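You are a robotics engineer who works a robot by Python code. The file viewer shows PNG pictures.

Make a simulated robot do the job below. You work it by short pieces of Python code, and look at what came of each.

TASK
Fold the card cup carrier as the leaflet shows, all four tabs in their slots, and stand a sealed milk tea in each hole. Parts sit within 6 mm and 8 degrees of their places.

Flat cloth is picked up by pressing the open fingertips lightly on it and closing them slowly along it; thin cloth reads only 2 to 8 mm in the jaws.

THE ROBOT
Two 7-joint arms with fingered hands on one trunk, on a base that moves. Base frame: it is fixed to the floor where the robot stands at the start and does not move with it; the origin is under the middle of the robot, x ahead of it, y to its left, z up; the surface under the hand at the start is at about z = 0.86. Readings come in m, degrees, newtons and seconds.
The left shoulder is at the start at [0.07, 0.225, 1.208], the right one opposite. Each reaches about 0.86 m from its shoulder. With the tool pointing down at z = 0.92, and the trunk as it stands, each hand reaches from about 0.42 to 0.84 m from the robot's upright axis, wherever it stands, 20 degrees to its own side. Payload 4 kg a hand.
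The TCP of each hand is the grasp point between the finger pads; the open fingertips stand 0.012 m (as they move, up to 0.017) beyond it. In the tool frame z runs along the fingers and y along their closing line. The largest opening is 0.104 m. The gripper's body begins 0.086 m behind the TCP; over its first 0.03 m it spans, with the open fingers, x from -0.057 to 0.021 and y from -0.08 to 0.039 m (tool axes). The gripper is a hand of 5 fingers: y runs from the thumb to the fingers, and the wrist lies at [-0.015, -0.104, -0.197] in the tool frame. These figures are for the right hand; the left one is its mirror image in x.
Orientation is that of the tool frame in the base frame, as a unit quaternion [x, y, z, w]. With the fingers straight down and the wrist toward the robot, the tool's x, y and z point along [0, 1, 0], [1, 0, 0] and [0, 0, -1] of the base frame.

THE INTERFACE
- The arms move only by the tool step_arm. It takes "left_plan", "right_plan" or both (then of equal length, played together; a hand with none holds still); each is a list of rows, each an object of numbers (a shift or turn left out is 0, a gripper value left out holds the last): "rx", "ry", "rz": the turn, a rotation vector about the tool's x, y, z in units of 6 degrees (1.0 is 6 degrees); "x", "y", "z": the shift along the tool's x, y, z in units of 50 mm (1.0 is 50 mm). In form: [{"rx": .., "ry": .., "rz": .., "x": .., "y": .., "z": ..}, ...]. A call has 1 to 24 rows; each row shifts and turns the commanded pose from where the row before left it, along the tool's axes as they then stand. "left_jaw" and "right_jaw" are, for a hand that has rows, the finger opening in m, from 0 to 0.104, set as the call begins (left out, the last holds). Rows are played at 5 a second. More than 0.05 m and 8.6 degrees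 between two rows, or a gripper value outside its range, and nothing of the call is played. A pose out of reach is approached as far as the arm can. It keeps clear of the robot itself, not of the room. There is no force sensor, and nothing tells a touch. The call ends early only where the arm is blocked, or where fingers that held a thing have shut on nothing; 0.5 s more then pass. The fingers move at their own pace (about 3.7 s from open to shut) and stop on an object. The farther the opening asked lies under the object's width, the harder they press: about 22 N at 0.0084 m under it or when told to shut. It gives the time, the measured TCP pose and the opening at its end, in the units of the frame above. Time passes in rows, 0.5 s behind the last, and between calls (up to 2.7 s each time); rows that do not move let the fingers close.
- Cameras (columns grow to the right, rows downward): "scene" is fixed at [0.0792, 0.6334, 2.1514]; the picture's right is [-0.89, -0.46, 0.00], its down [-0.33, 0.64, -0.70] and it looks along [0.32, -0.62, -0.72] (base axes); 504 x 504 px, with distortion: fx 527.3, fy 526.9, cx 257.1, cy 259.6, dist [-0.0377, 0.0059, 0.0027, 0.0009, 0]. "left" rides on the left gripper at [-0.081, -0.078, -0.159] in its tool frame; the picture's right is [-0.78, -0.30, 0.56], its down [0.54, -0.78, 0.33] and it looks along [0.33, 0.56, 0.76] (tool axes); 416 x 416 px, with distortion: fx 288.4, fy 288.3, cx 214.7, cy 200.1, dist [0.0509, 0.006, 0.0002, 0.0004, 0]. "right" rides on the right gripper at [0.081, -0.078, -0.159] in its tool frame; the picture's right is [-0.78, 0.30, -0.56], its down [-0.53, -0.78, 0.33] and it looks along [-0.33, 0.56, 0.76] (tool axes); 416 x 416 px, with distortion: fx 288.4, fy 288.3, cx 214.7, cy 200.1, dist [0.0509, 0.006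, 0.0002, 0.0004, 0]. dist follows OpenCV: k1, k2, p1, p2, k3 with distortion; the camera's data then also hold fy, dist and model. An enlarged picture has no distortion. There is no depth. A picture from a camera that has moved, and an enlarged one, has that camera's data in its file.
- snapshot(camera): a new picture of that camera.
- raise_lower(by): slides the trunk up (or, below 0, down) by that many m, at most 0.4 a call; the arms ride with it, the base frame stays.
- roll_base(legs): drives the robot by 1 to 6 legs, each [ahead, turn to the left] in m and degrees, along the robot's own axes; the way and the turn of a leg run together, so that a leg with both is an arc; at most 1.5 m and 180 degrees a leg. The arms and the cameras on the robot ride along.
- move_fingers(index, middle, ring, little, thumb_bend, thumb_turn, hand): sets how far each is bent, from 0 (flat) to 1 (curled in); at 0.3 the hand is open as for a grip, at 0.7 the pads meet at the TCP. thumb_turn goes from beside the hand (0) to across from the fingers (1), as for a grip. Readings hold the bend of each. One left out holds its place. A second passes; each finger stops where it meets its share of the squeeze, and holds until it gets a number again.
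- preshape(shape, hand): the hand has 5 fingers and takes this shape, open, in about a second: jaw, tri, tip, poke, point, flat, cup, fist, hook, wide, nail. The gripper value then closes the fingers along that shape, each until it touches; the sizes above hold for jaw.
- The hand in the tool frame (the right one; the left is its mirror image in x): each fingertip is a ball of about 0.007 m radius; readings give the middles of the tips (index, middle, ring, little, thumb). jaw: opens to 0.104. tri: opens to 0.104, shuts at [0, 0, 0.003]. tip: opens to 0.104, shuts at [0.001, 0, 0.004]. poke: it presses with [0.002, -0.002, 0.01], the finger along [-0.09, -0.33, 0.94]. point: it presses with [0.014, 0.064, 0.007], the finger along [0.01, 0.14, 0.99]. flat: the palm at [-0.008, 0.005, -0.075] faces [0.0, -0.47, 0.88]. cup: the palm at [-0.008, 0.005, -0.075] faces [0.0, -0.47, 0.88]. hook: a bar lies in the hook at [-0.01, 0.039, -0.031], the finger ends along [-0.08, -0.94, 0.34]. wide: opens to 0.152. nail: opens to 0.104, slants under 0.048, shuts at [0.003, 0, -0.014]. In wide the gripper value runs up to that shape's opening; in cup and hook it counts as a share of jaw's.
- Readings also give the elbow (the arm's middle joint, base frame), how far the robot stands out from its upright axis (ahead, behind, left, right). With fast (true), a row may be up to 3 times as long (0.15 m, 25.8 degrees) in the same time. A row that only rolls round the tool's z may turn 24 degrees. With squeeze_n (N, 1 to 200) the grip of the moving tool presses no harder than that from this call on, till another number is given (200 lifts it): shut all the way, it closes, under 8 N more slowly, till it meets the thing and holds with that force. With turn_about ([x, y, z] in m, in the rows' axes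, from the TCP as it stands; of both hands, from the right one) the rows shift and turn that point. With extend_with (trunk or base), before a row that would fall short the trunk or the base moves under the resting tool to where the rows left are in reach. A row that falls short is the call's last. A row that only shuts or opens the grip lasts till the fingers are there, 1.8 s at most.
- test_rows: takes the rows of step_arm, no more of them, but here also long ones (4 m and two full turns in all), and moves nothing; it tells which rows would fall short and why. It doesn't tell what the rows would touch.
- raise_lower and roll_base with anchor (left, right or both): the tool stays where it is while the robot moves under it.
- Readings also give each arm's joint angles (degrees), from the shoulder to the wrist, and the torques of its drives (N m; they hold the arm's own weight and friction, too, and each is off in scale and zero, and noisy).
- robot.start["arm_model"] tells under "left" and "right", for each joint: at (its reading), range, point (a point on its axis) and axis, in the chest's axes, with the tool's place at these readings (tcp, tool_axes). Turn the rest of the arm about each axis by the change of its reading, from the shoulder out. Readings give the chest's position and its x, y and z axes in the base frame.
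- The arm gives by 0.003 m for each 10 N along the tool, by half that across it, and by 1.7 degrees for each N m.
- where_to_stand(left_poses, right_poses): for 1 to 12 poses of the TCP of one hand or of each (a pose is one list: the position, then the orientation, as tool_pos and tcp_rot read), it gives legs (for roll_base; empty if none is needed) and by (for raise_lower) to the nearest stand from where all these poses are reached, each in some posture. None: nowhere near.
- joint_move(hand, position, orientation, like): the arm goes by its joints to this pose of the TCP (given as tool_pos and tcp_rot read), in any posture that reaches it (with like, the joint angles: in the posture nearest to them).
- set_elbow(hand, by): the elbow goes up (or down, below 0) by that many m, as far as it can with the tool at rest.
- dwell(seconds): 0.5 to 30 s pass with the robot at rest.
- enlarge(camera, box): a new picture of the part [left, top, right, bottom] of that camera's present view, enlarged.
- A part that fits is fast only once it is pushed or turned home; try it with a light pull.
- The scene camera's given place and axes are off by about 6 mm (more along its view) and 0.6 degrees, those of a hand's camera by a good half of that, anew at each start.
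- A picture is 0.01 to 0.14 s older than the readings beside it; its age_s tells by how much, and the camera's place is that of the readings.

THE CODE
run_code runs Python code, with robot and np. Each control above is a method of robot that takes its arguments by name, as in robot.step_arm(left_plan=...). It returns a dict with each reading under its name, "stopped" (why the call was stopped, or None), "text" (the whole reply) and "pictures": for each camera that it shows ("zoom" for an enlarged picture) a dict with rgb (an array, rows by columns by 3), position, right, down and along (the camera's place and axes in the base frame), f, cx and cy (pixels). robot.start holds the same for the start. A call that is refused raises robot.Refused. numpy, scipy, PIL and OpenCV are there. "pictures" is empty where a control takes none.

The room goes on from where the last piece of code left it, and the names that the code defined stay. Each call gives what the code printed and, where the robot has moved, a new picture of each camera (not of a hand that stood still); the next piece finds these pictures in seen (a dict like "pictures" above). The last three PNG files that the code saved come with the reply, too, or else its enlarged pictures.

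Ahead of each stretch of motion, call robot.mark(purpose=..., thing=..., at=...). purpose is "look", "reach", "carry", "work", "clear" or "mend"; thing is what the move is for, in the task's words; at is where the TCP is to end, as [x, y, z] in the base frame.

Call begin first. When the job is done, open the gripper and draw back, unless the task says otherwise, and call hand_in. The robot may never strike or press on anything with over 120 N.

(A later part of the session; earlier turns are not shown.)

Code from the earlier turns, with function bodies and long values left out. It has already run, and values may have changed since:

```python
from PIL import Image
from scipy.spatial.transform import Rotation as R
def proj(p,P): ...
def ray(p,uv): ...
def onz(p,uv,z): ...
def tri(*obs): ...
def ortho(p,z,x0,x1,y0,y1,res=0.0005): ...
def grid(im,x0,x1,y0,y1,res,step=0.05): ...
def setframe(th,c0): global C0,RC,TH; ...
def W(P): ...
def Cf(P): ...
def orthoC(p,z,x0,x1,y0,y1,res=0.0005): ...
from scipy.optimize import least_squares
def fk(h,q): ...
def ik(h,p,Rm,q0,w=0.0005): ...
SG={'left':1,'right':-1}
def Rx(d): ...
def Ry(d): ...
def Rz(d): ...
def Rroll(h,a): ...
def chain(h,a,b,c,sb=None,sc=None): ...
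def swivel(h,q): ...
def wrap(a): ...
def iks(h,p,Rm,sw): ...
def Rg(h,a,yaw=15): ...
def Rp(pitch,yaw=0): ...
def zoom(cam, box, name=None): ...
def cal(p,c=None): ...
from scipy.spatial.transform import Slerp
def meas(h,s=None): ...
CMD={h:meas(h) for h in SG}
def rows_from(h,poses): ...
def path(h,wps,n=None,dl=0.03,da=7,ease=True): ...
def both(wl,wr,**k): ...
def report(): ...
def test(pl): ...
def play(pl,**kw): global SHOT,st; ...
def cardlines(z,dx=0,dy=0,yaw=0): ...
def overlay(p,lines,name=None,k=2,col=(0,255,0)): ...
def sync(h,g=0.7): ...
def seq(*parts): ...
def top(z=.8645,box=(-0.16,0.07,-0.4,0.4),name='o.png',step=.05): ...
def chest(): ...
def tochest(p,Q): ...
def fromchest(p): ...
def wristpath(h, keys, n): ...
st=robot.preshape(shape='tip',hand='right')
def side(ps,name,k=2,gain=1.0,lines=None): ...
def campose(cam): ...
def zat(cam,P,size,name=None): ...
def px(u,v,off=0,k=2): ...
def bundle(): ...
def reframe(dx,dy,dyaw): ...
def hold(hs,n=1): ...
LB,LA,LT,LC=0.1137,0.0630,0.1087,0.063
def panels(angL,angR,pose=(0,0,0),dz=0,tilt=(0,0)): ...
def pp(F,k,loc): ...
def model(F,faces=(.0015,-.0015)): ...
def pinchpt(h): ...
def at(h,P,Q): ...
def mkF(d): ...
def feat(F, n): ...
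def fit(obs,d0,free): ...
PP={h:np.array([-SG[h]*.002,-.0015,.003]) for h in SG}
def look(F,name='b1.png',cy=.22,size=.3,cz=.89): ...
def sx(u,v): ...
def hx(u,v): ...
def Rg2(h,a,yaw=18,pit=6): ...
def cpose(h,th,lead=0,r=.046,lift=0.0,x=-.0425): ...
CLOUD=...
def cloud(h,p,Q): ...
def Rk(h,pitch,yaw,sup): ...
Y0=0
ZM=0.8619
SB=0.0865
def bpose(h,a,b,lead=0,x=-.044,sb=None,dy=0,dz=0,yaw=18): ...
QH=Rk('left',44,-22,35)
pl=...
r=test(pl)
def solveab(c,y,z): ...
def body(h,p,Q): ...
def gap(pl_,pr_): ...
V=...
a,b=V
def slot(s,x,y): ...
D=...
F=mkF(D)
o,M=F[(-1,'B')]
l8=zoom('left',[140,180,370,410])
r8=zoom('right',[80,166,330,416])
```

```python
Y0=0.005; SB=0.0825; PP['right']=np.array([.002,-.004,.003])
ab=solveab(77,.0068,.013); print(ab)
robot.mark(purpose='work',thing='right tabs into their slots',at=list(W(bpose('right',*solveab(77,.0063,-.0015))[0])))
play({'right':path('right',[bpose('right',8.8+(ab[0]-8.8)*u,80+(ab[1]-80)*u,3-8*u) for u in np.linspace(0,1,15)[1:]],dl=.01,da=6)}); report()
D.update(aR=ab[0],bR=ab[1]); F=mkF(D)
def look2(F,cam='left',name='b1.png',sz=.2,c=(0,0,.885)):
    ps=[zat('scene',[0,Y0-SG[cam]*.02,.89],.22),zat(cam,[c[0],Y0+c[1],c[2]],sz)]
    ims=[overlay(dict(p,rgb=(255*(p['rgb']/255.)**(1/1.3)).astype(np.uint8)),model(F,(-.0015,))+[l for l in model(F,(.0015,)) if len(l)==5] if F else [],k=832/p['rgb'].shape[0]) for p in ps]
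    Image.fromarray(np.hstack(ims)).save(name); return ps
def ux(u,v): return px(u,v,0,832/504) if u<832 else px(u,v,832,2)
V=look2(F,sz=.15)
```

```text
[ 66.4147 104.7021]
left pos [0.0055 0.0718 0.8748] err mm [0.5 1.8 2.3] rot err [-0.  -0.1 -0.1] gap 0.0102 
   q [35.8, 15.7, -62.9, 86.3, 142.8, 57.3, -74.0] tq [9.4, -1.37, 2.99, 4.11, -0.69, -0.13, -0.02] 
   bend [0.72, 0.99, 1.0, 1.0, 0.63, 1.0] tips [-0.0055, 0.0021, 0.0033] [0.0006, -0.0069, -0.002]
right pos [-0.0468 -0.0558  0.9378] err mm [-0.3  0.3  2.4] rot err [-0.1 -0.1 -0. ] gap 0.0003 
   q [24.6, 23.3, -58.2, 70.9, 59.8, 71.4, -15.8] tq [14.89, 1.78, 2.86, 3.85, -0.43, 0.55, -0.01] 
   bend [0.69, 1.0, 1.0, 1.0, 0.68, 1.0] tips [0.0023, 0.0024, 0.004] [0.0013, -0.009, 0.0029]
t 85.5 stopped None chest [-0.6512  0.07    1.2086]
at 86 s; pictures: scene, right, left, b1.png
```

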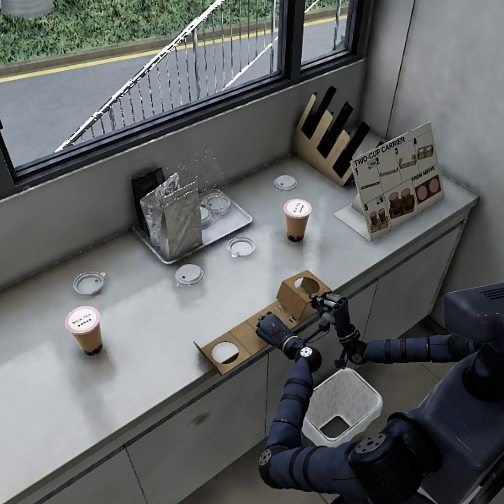

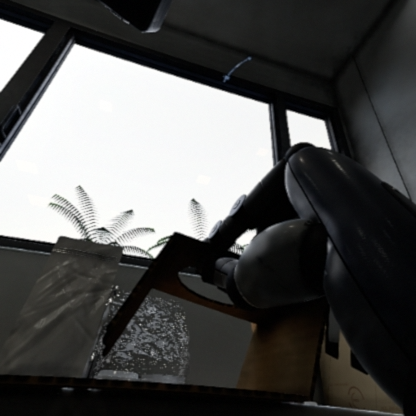

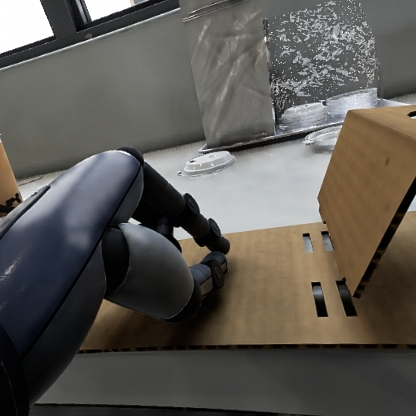

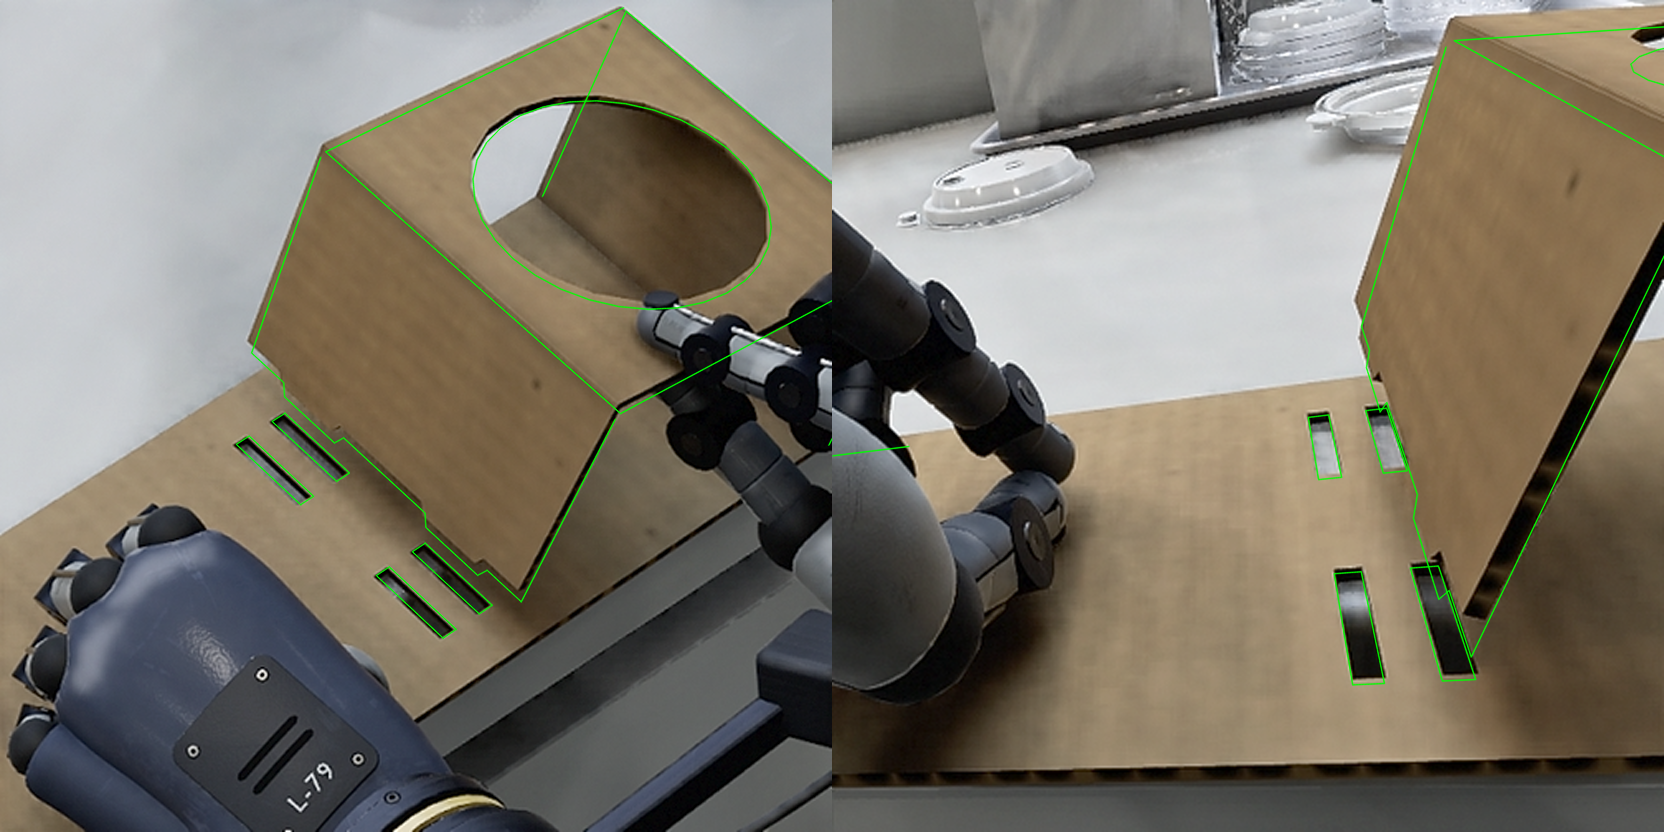

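```python
a,b=V
D=fit([(a,slot(1,.041,.0085),ux(234,444)),(a,slot(-1,-.041,.0085),ux(491,605)),(a,'RCFo',ux(248,341)),(a,'RCNo',ux(517,590)),(a,'RBFo',ux(322,146)),(a,'RBNo',ux(615,405)),(a,'RAFo',ux(622,6)),
 (b,slot(1,.041,.0085),ux(1307,413)),(b,slot(1,-.041,.0085),ux(1352,679)),(b,'RCFo',ux(1354,300)),(b,'RCNo',ux(1463,612)),(b,'RBFo',ux(1447,20))],D,['aR','bR','cR','x','y','yaw','dz'])
def tabpos(D,s):
    F=mkF(D); o,M=F[(s,'0')]; return (pp(F,(s,'C'),[0,LC+.0033,0])-o)@M
F=mkF(D); o,M=F[(-1,'B')]; PB=(pinchpt('right')-o)@M; print(PB,tabpos(D,-1))
def goal(h,D,PB,ty,tz,c=None,lead=-5):
    k='L' if h=='left' else 'R'; d=dict(D); d['c'+k]=c or D['c'+k]
    d['a'+k],d['b'+k]=solveab(d['c'+k],ty,tz)
    return at(h,pp(mkF(d),(SG[h],'B'),PB),Rg2(h,d['a'+k]+d['b'+k]+lead,18,4)),d
g1,_=goal('right',D,PB,.0063,.011); g,D2=goal('right',D,PB,.0063,.005); print(g[0]-CMD['right'][0])
play({'right':path('right',[g1,g],dl=.003,da=2)}); report(); V=look2(mkF(D2),sz=.11,c=(-.01,-.005,.872))
```

```text
{'aL': 0.0, 'bL': 0.0, 'cL': 74.4, 'aR': 67.2, 'bR': 101.5, 'cR': 78.4, 'x': 0.0011, 'y': 0.0048, 'yaw': 0.1, 'dz': 0.0, 'tx': 0.0, 'ty': 0.0}
res [-0.1 -0.8 -0.7 -1.1 -0.1 -0.5  0.6 -0.9 -0.8 -4.2  0.9 -2.6  1.  -1.2 -0.1  1.2 -0.3  1.  -0.   2.6 -1.8  4.2 -1.5 -2. ]
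[-0.0452  0.0819  0.0037] [0.     0.0057 0.0183]
[-0.      0.0061 -0.0074]
left pos [0.006  0.0728 0.8749] err mm [1.  2.8 2.4] rot err [-0.1 -0.1 -0.2] gap 0.0061 
   q [35.8, 15.7, -62.9, 86.3, 142.8, 57.3, -74.0] tq [9.0, -0.85, 2.44, 4.34, -0.14, -0.13, -0.07] 
   bend [0.69, 1.0, 1.0, 1.0, 0.63, 1.0] tips [-0.0038, 0.0055, 0.0043] [-0.0001, -0.0066, -0.0008]
right pos [-0.0468 -0.0494  0.9301] err mm [-0.3  0.6  2.1] rot err [-0.   0.2  0.1] gap 0.0003 
   q [24.9, 23.5, -59.0, 70.0, 58.2, 70.1, -17.6] tq [15.37, 1.17, 3.11, 3.84, -0.38, 0.58, 0.02] 
   bend [0.69, 1.0, 1.0, 1.0, 0.68, 1.0] tips [0.0023, 0.0024, 0.004] [-0.0004, -0.0091, 0.0028]
t 88.1 stopped None chest [-0.6514  0.0701  1.2087]
at 88 s; pictures: scene, right, b1.png
```

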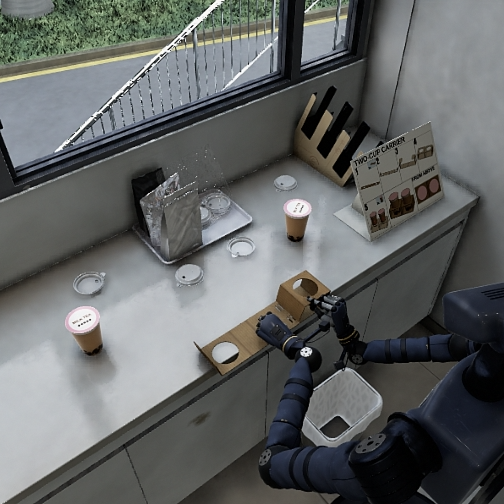

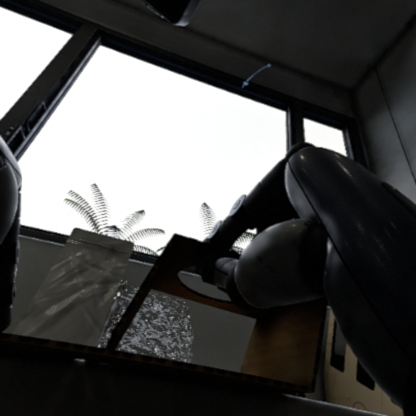

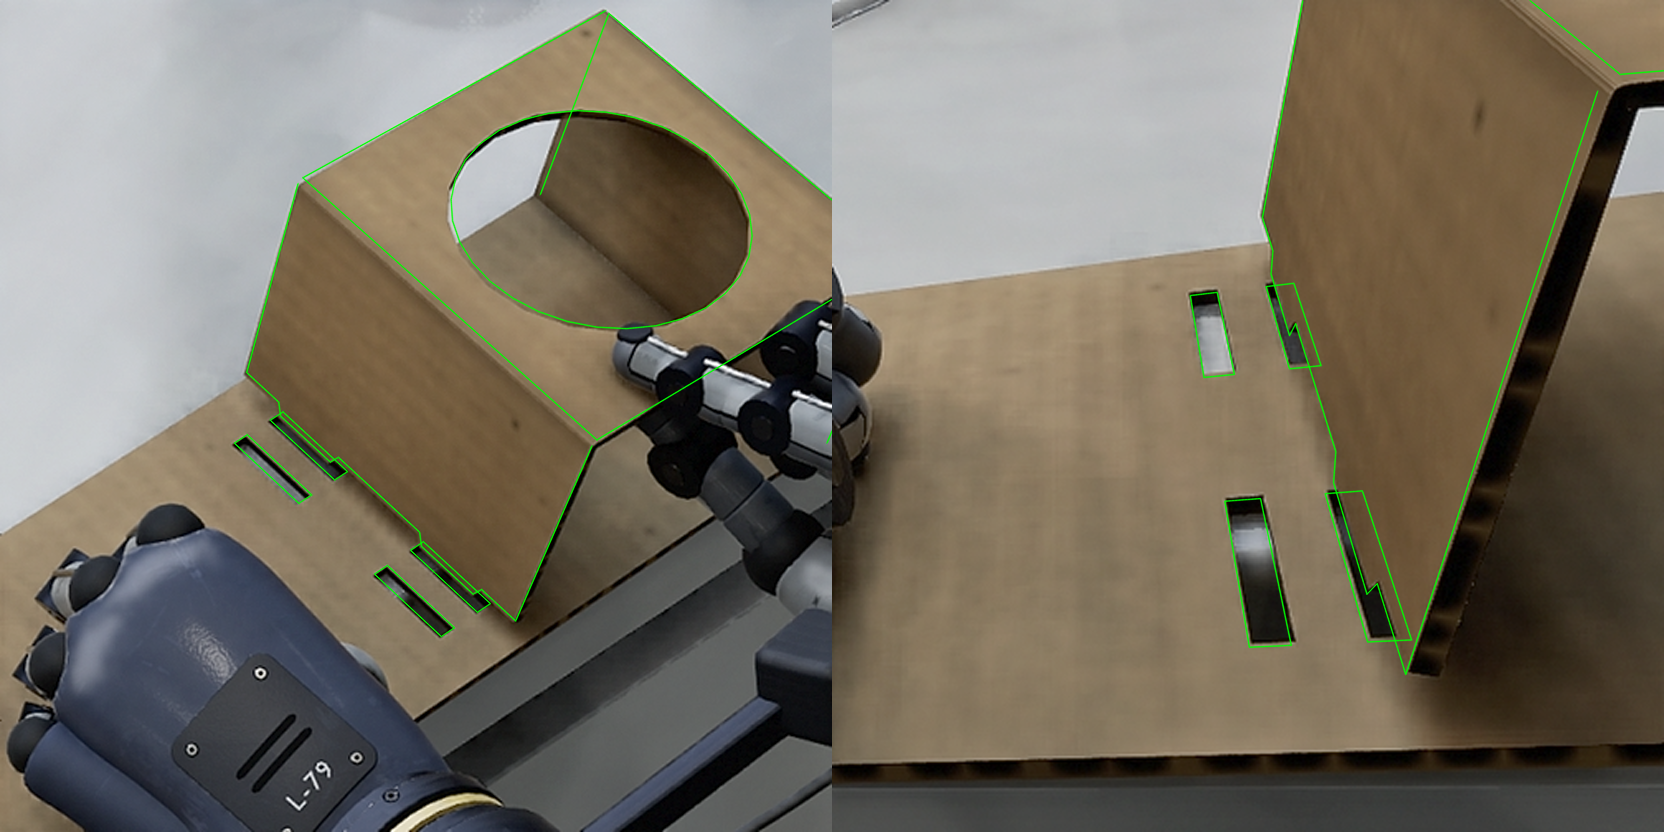

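```python
g1,_=goal('right',D,PB,.0063,.001); g,D2=goal('right',D,PB,.006,-.0018); print(g[0]-CMD['right'][0])
play({'right':path('right',[g1,g,(g[0]+[0,.0003,-.0008],g[1])],dl=.0015,da=1.5)}); report(); V=look2(mkF(D2),sz=.11,c=(-.01,-.005,.872))
side(V[1:],'b2.png',gain=1.3)
```

```text
[-0.      0.0043 -0.0038]
left pos [0.0057 0.0722 0.8745] err mm [0.7 2.2 2. ] rot err [-0.  -0.1 -0.1] gap 0.0089 
   q [35.8, 15.7, -62.9, 86.3, 142.8, 57.3, -74.0] tq [9.56, -1.25, 3.16, 4.47, -0.71, -0.08, 0.0] 
   bend [0.71, 0.99, 1.0, 1.0, 0.63, 1.0] tips [-0.007, 0.0009, 0.0031] [0.0005, -0.0073, -0.0023]
right pos [-0.0466 -0.0444  0.9252] err mm [-0.1  1.   1.8] rot err [-0.1  0.1 -0.1] gap 0.0003 
   q [25.1, 24.1, -59.5, 70.2, 56.8, 68.8, -19.6] tq [13.42, 1.02, 2.51, 3.86, -0.36, -0.04, 0.01] 
   bend [0.68, 1.0, 1.0, 1.0, 0.69, 1.0] tips [0.0019, 0.0041, 0.0035] [-0.0001, -0.0088, 0.0023]
t 89.8 stopped None chest [-0.6514  0.0699  1.2086]
at 90 s; pictures: scene, right, b1.png, b2.png
```

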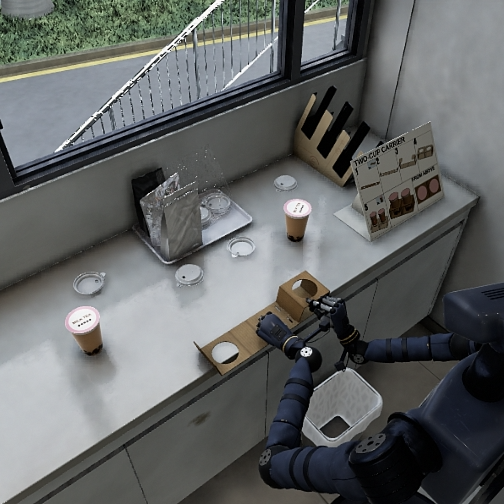

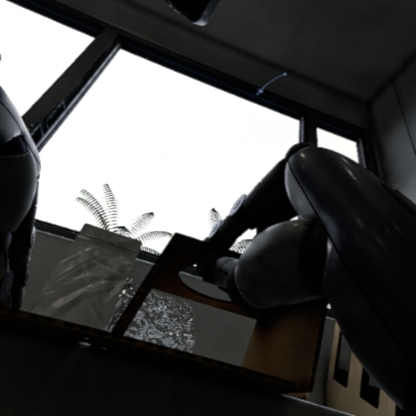

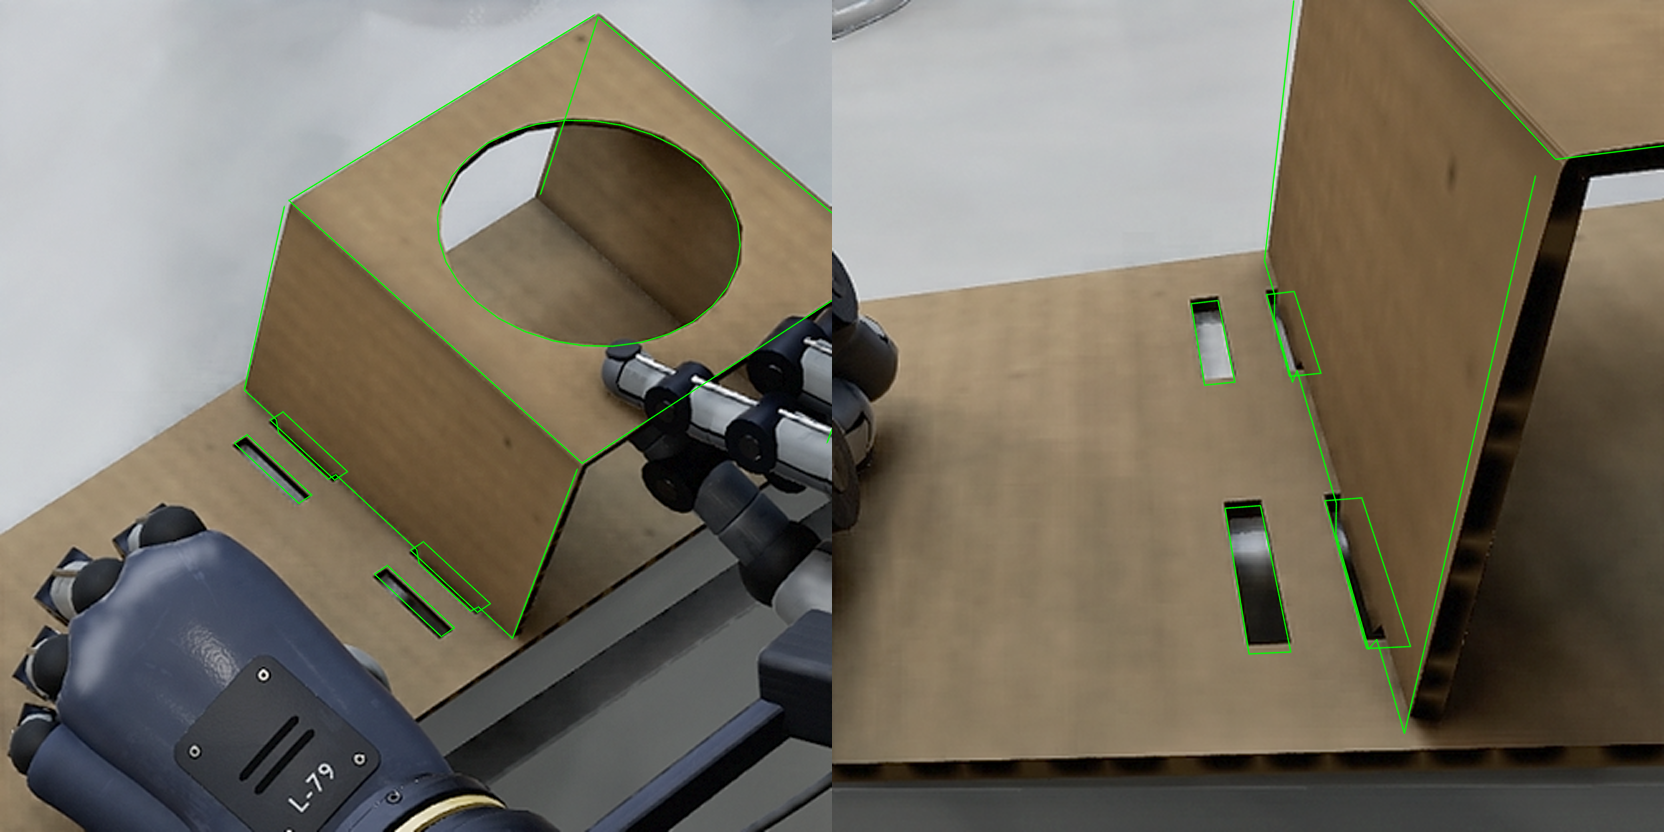

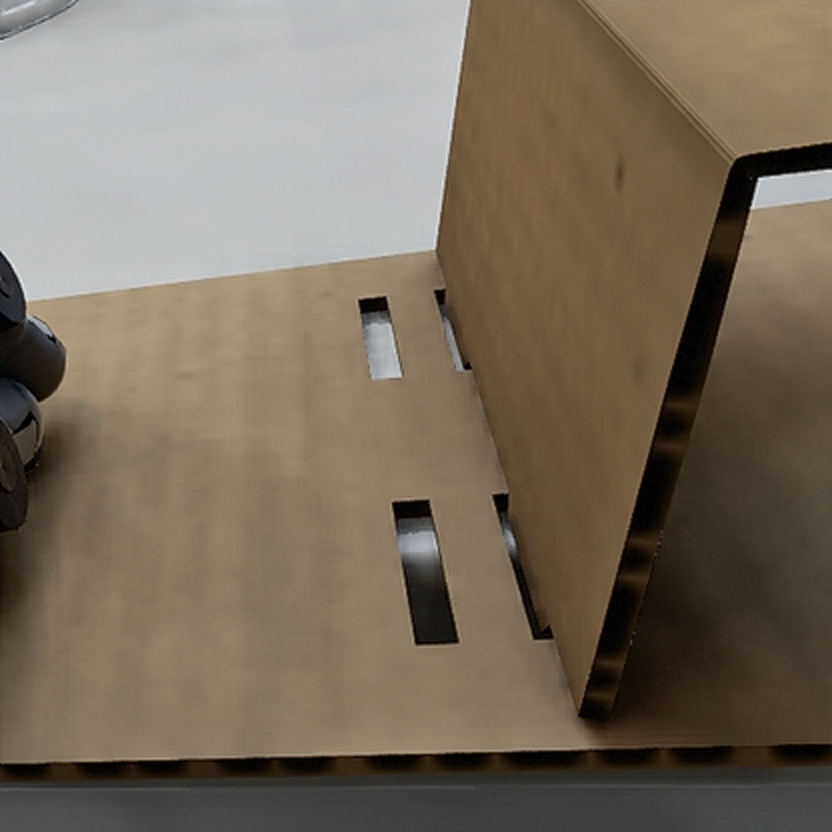

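```python
gs=[goal('right',D,PB,.006,-.0018,c,-3) for c in (82,86,91)]; D2=gs[-1][1]; print(gs[-1][0][0]-CMD['right'][0],D2)
play({'right':path('right',[(g[0]+[0,0,dz],g[1]) for (g,_),dz in zip(gs,(-.002,-.0025,-.003))],dl=.0025,da=1.5)}); report(); V=look2(mkF(D2),sz=.11,c=(-.01,-.005,.872))
r8=zat('right',[-.035,Y0-.006,.862],.06)
side([V[1],r8],'b2.png',gain=1.8)
```

```text
[-0.      0.0145  0.0026] {'aL': 0, 'bL': 0, 'cL': np.float64(74.36571681853808), 'aR': np.float64(89.31804450666436), 'bR': np.float64(89.88915642706776), 'cR': 91, 'x': np.float64(0.0010954719445502952), 'y': np.float64(0.0048251302541258995), 'yaw': np.float64(0.14971560472840142), 'dz': np.float64(4.583766163833499e-05), 'tx': 0, 'ty': 0}
left pos [0.0058 0.0725 0.8741] err mm [0.8 2.5 1.6] rot err [ 0.  -0.1 -0.3] gap 0.0011 
   q [35.8, 15.7, -62.9, 86.2, 142.8, 57.3, -74.0] tq [9.77, -2.6, 2.91, 4.55, -0.63, -0.25, 0.01] 
   bend [0.72, 1.0, 1.0, 1.0, 0.63, 1.0] tips [-0.0076, -0.005, 0.0009] [0.0042, -0.0057, -0.003]
right pos [-0.0465 -0.0312  0.9248] err mm [ 0.  -0.3  1.8] rot err [-0.1 -0.2  0. ] gap 0.0003 
   q [25.4, 23.1, -59.9, 70.0, 55.6, 67.7, -21.4] tq [13.93, 0.33, 2.2, 3.82, -0.4, -0.28, 0.02] 
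   bend [0.68, 1.0, 1.0, 1.0, 0.68, 1.0] tips [0.0019, 0.0041, 0.0035] [0.0006, -0.008, 0.0021]
t 92.6 stopped None chest [-0.6514  0.0698  1.2086]
at 93 s; pictures: scene, right, left, b1.png, b2.png
```

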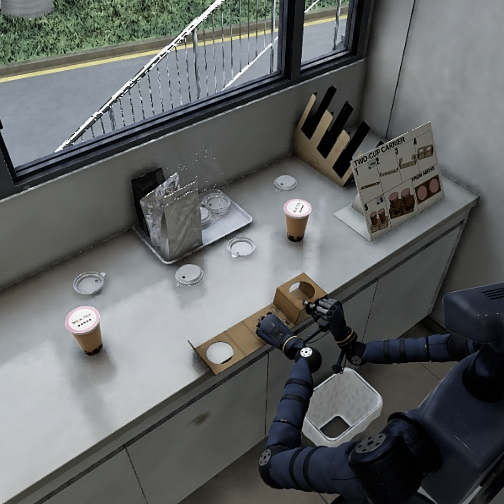

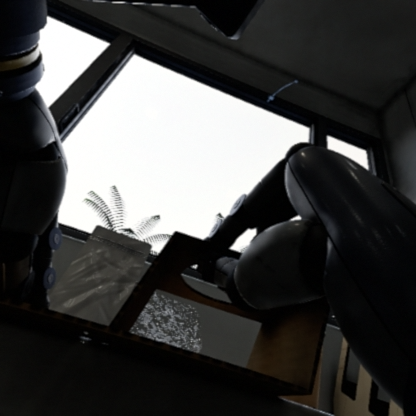

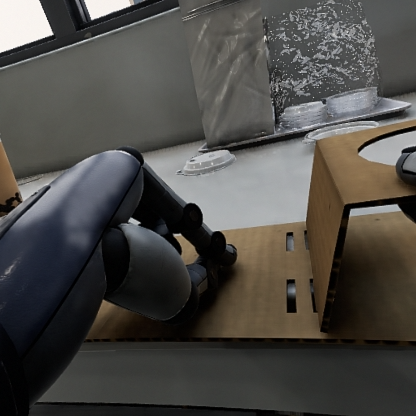

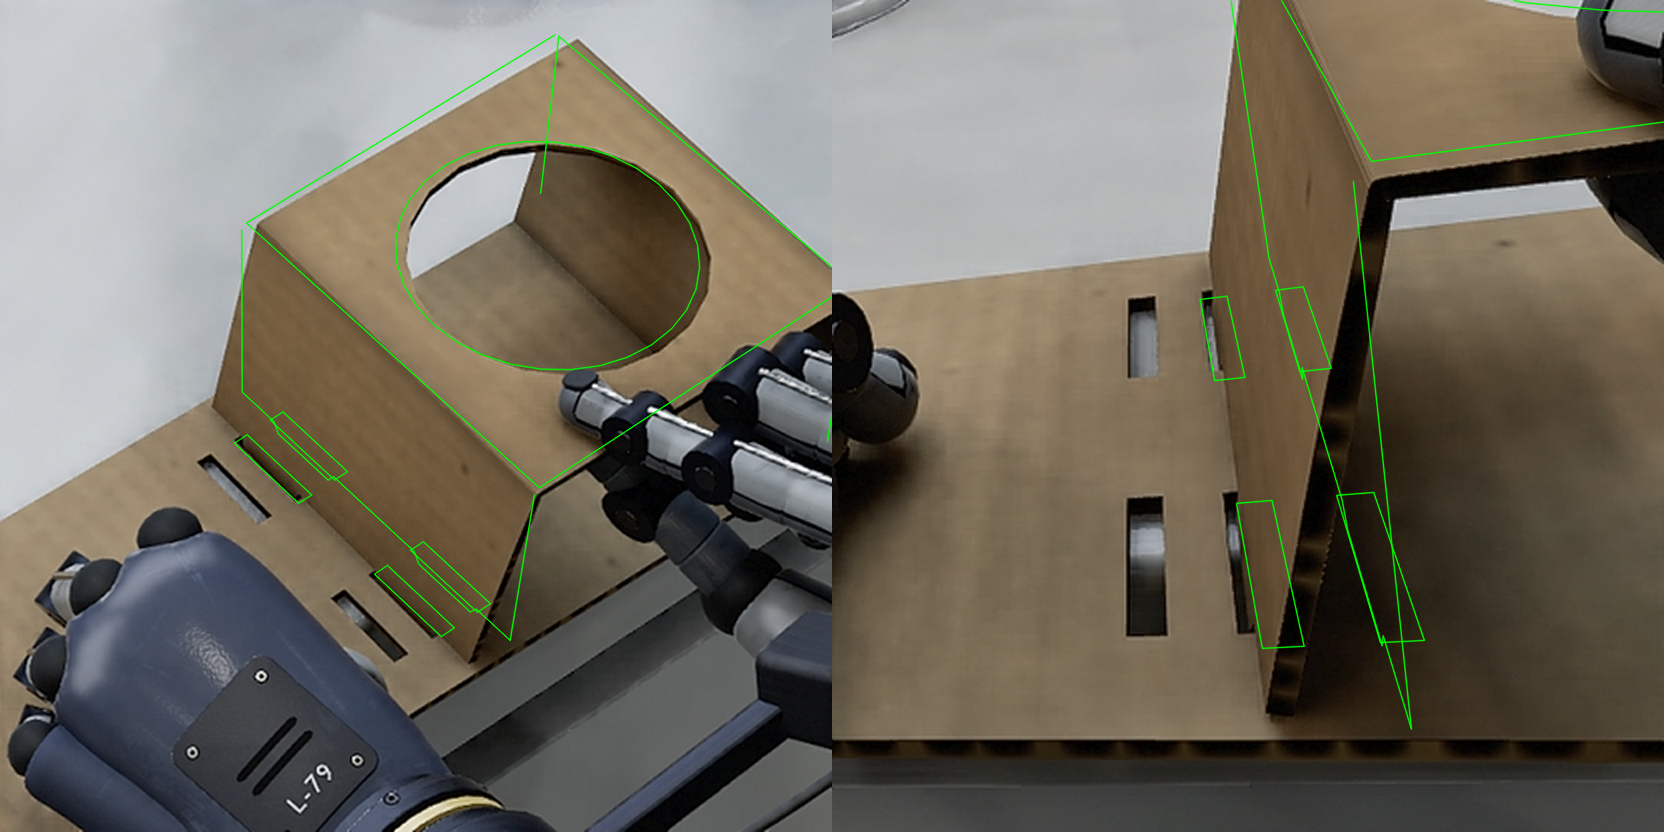

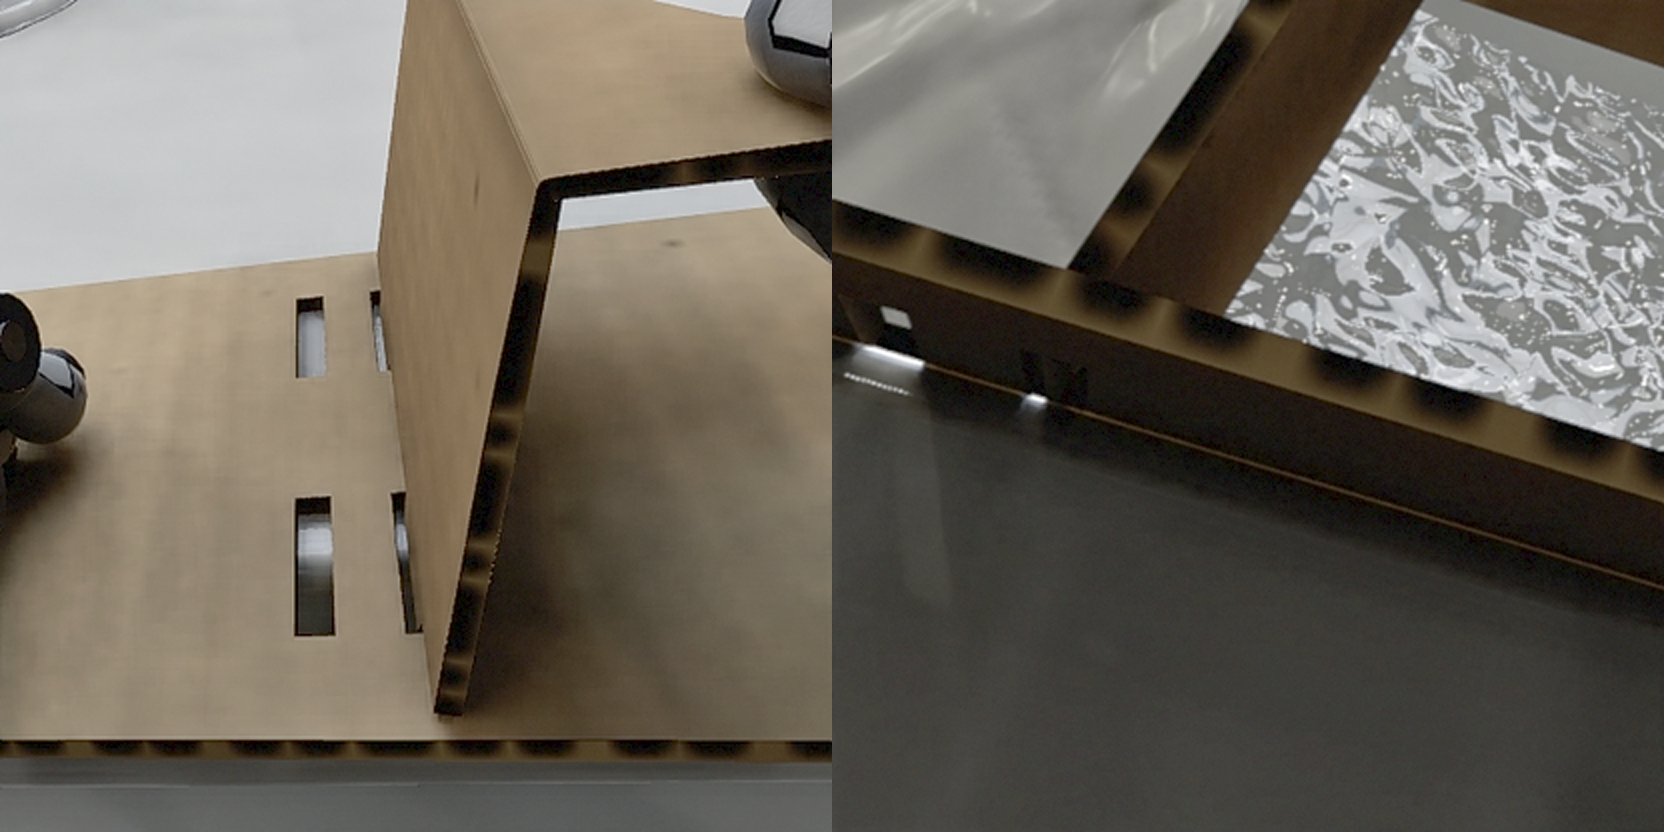

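```python
a,b=V
D=fit([(a,slot(1,.041,.0085),ux(197,460)),(a,slot(1,-.041,.0085),ux(395,661)),(a,'RCFo',ux(213,407)),(a,'RCNo',ux(469,661)),(a,'RBFo',ux(258,222)),(a,'RBNo',ux(535,494)),(a,'RAFo',ux(578,39)),(a,'R0Fi',ux(514,221)),
 (b,slot(1,.041,.0085),ux(1128,299)),(b,slot(1,-.041,.0085),ux(1127,636)),(b,'RCFo',ux(1210,262)),(b,'RCNo',ux(1266,713)),(b,'RBNo',ux(1370,180))],D,['aR','bR','cR','x','y','yaw','dz'])
print(tabpos(D,-1))
F=mkF(D); o,M=F[(-1,'B')]; print((pinchpt('right')-o)@M)
r9=zoom('right',[70,150,336,416]); l9=zat('left',pp(F,(-1,'0'),[-.04,.006,0]),.04)
side([l9,r9],'b2.png',gain=1.8)
```

```text
{'aL': 0.0, 'bL': 0.0, 'cL': 74.4, 'aR': 74.2, 'bR': 104.9, 'cR': 77.3, 'x': 0.0023, 'y': 0.0182, 'yaw': -2.0, 'dz': 0.0007, 'tx': 0.0, 'ty': 0.0}
res [-0.5 -0.4 -0.8 -0.8 -1.1 -0.3 -1.4  1.3 -1.2 -2.   0.8 -1.9  2.9 -2.5 -2.2 -1.7  0.8  0.5  0.1  2.   0.3 -0.7  0.1  4.  -1.1 -1.5]
[ 0.      0.0066 -0.0023]
[-0.0447  0.0832  0.0051]
at 93 s; pictures: b2.png
```

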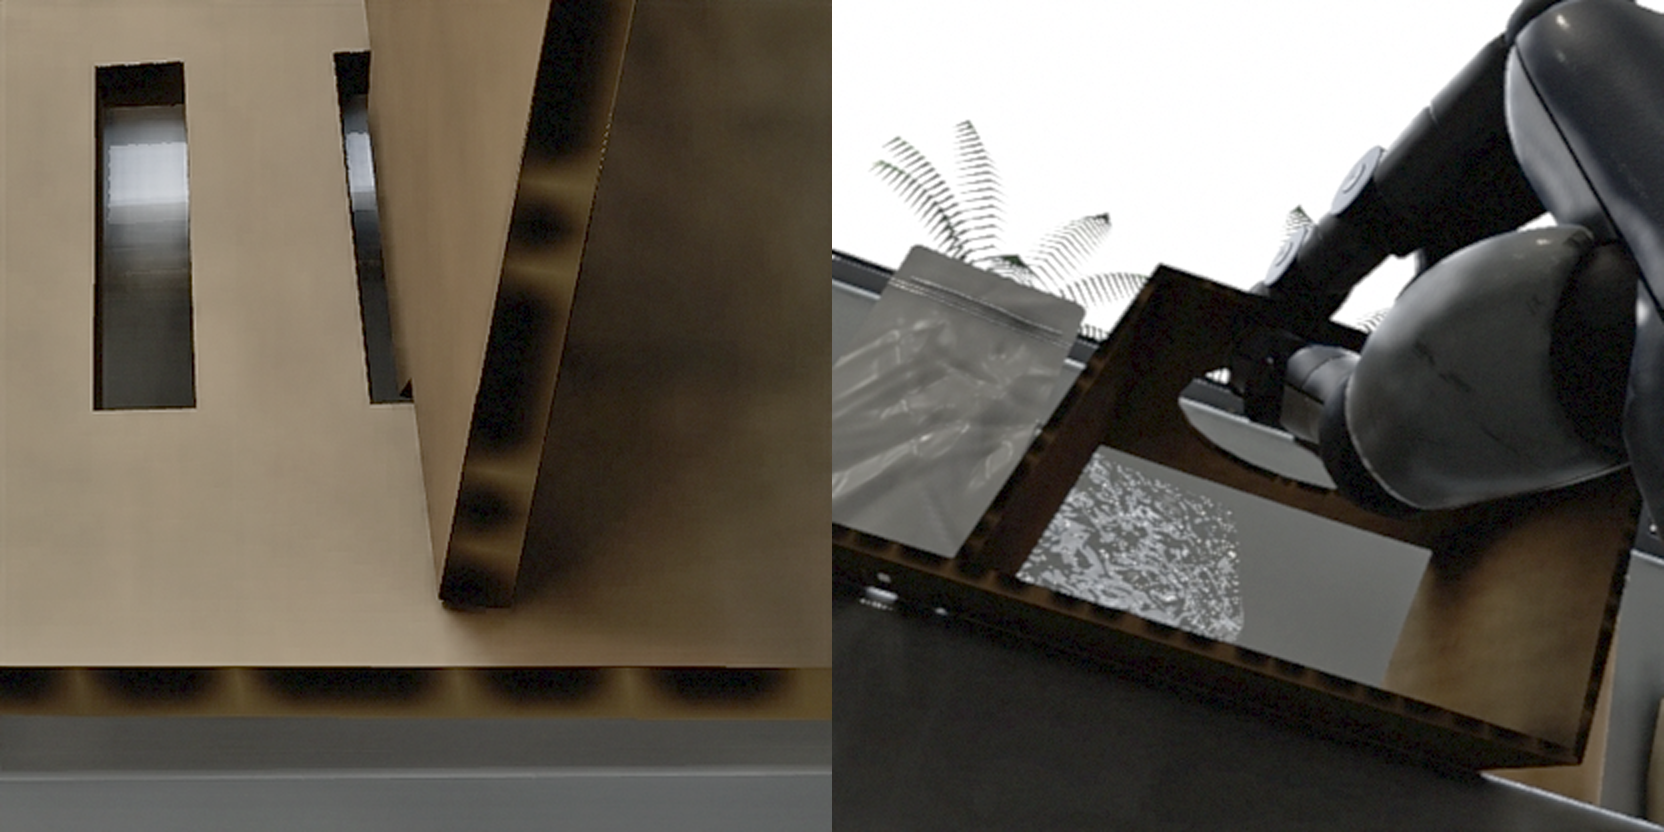

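```python
p,Q=CMD['right']
play({'right':path('right',[(p+[0,0,.0045],Q)],dl=.0015)}); report()
Y0=D['y']; V=look2(F,sz=.11,c=(-.01,-.005,.872))
l10=zat('left',pp(F,(-1,'0'),[-.04,.006,0]),.04)
side([l9,l10],'b2.png',gain=1.8)
```

```text
left pos [0.0072 0.0722 0.8755] err mm [2.2 2.2 3. ] rot err [-0.1 -0.2 -0.2] gap 0.0006 
   q [35.9, 15.7, -62.9, 86.4, 142.8, 57.3, -74.0] tq [8.72, -0.99, 2.37, 3.87, -0.09, -0.17, -0.04] 
   bend [0.71, 0.98, 1.0, 1.0, 0.64, 1.0] tips [-0.0051, 0.0001, 0.0021] [0.0025, -0.0059, -0.0022]
right pos [-0.0482 -0.0289  0.9287] err mm [-1.6  2.   1.2] rot err [-0.2  0.   0.3] gap 0.0003 
   q [25.2, 23.5, -59.6, 71.4, 55.9, 66.8, -22.1] tq [15.67, 1.74, 3.82, 4.75, -0.31, 1.28, 0.05] 
   bend [0.69, 1.0, 1.0, 1.0, 0.67, 1.0] tips [0.0019, 0.0029, 0.0039] [0.0017, -0.0104, 0.0016]
t 93.9 stopped None chest [-0.651   0.0703  1.2086]
at 94 s; pictures: scene, right, b1.png, b2.png
```

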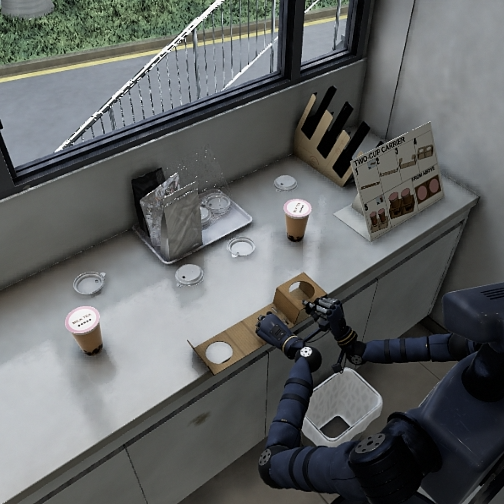

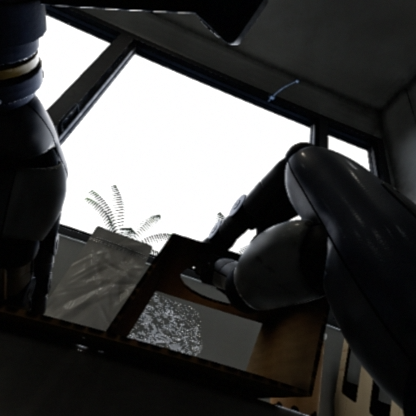

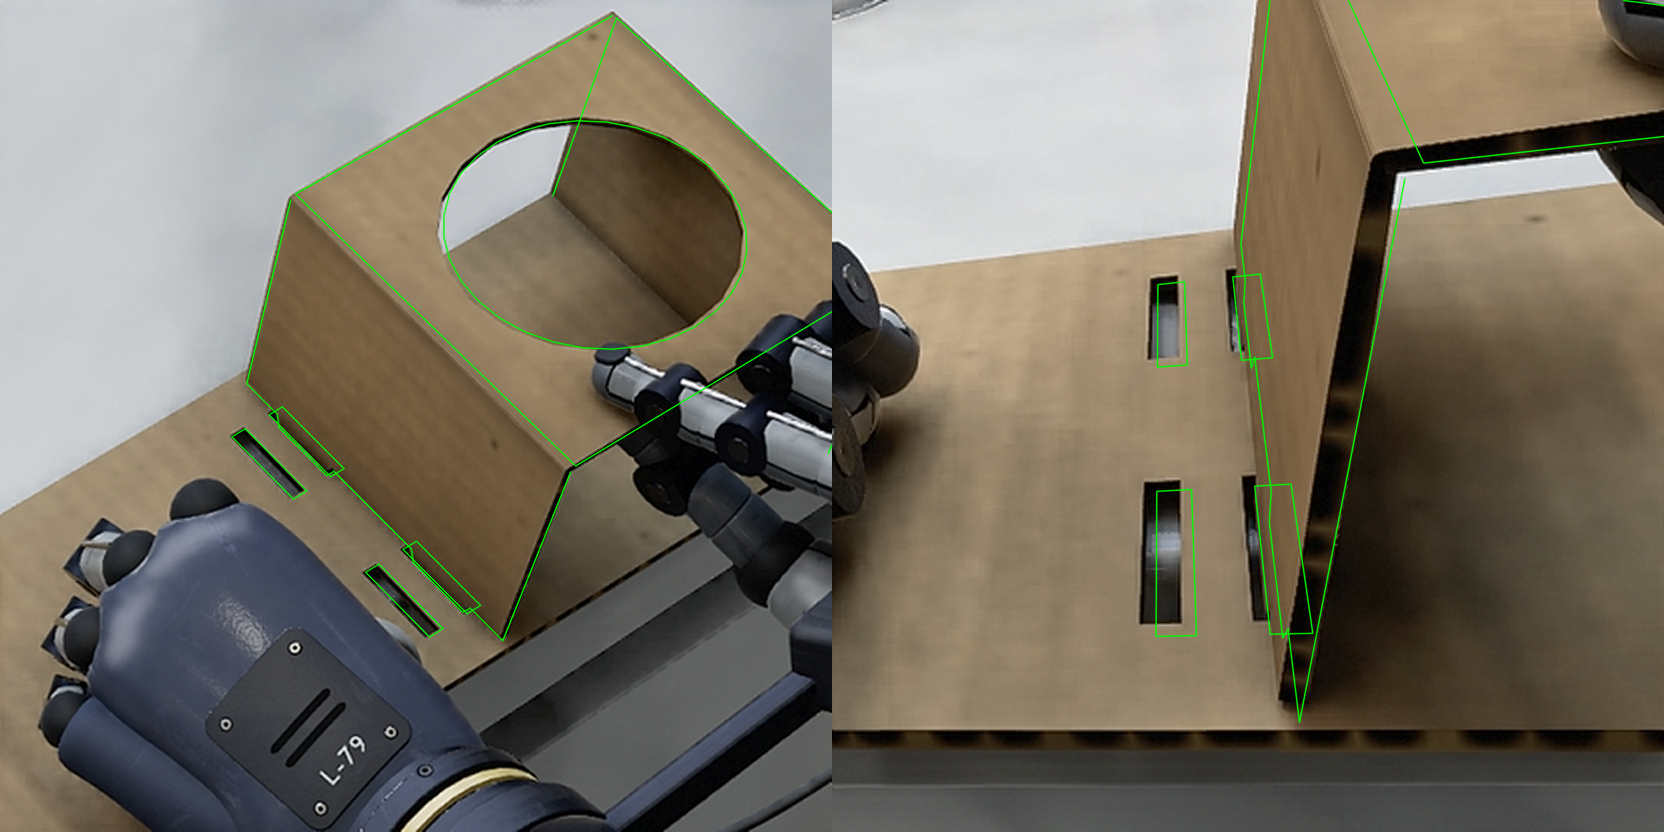

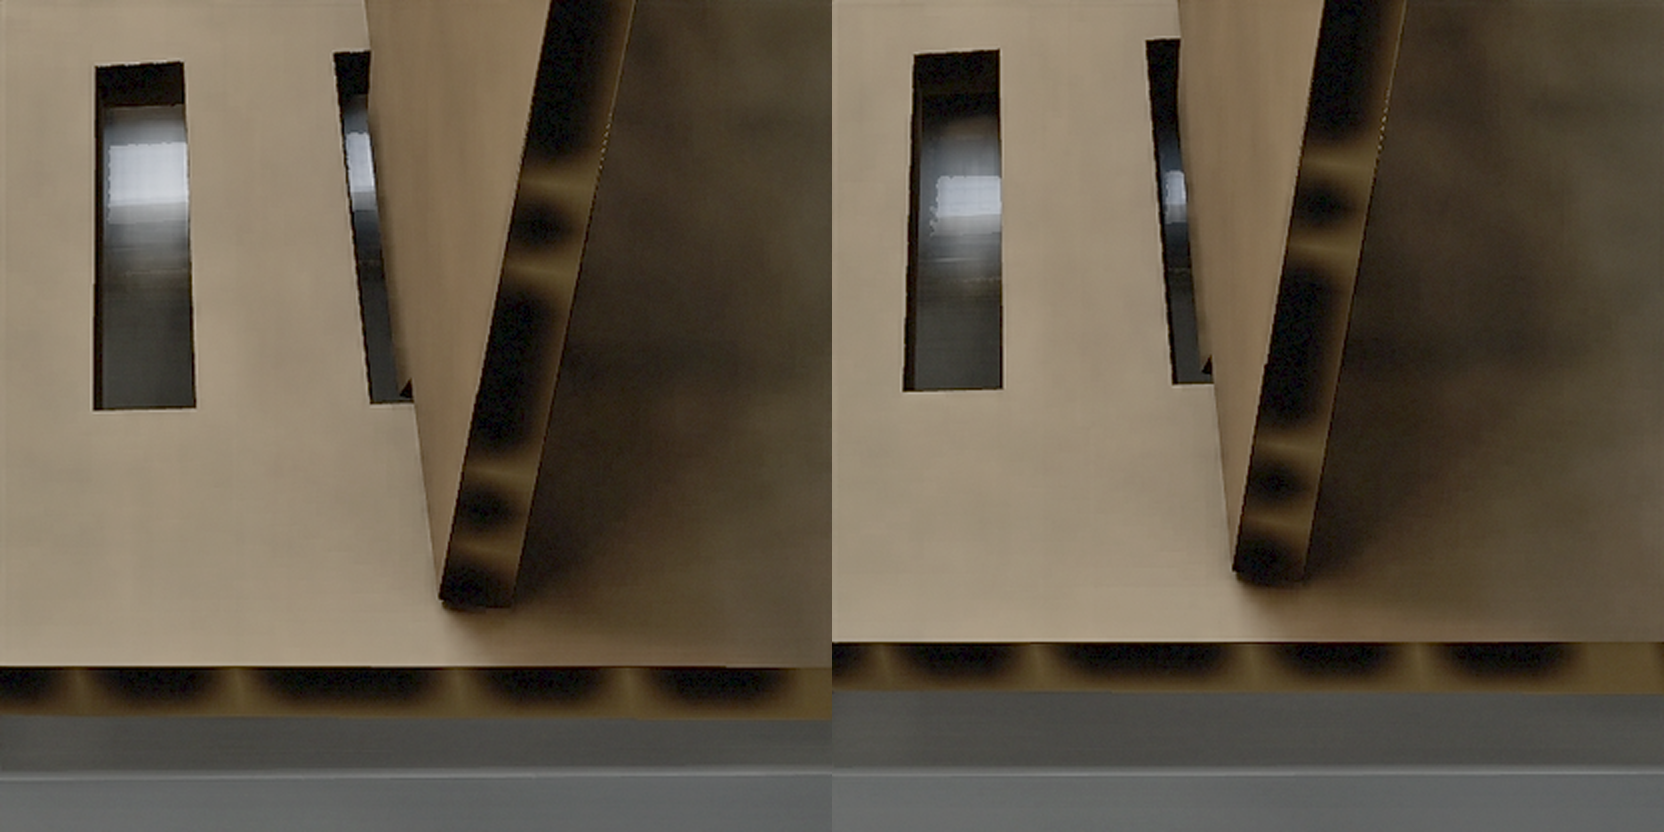

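```python
p,Q=CMD['right']
robot.mark(purpose='work',thing='right box of the card cup carrier',at=list(W(p+[0,.014,0])))
play({'right':path('right',[(p+[0,.007,0],Q)],dl=.002)}); report()
V=look2(F,sz=.11,c=(-.01,-.005,.872))
```

```text
left pos [0.0056 0.0728 0.8736] err mm [0.6 2.8 1.1] rot err [ 0.1  0.  -0.3] gap 0.0071 
   q [35.8, 15.7, -62.9, 86.3, 142.9, 57.4, -74.1] tq [9.42, -2.47, 3.02, 4.55, -0.7, -0.26, 0.04] 
   bend [0.72, 0.98, 1.0, 1.0, 0.63, 1.0] tips [-0.008, -0.0018, 0.0028] [0.0032, -0.0047, -0.0029]
right pos [-0.0478 -0.0243  0.9276] err mm [-1.2 -0.4  0.1] rot err [-0.1  0.   0.1] gap 0.0003 
   q [25.3, 22.6, -59.6, 70.9, 55.7, 66.8, -22.5] tq [15.96, 0.24, 3.02, 4.49, -0.48, 0.53, 0.09] 
   bend [0.69, 1.0, 1.0, 1.0, 0.67, 1.0] tips [0.0019, 0.0029, 0.0039] [0.0014, -0.0085, 0.0024]
t 95.4 stopped None chest [-0.6512  0.07    1.2086]
at 96 s; pictures: scene, right, left, b1.png
```

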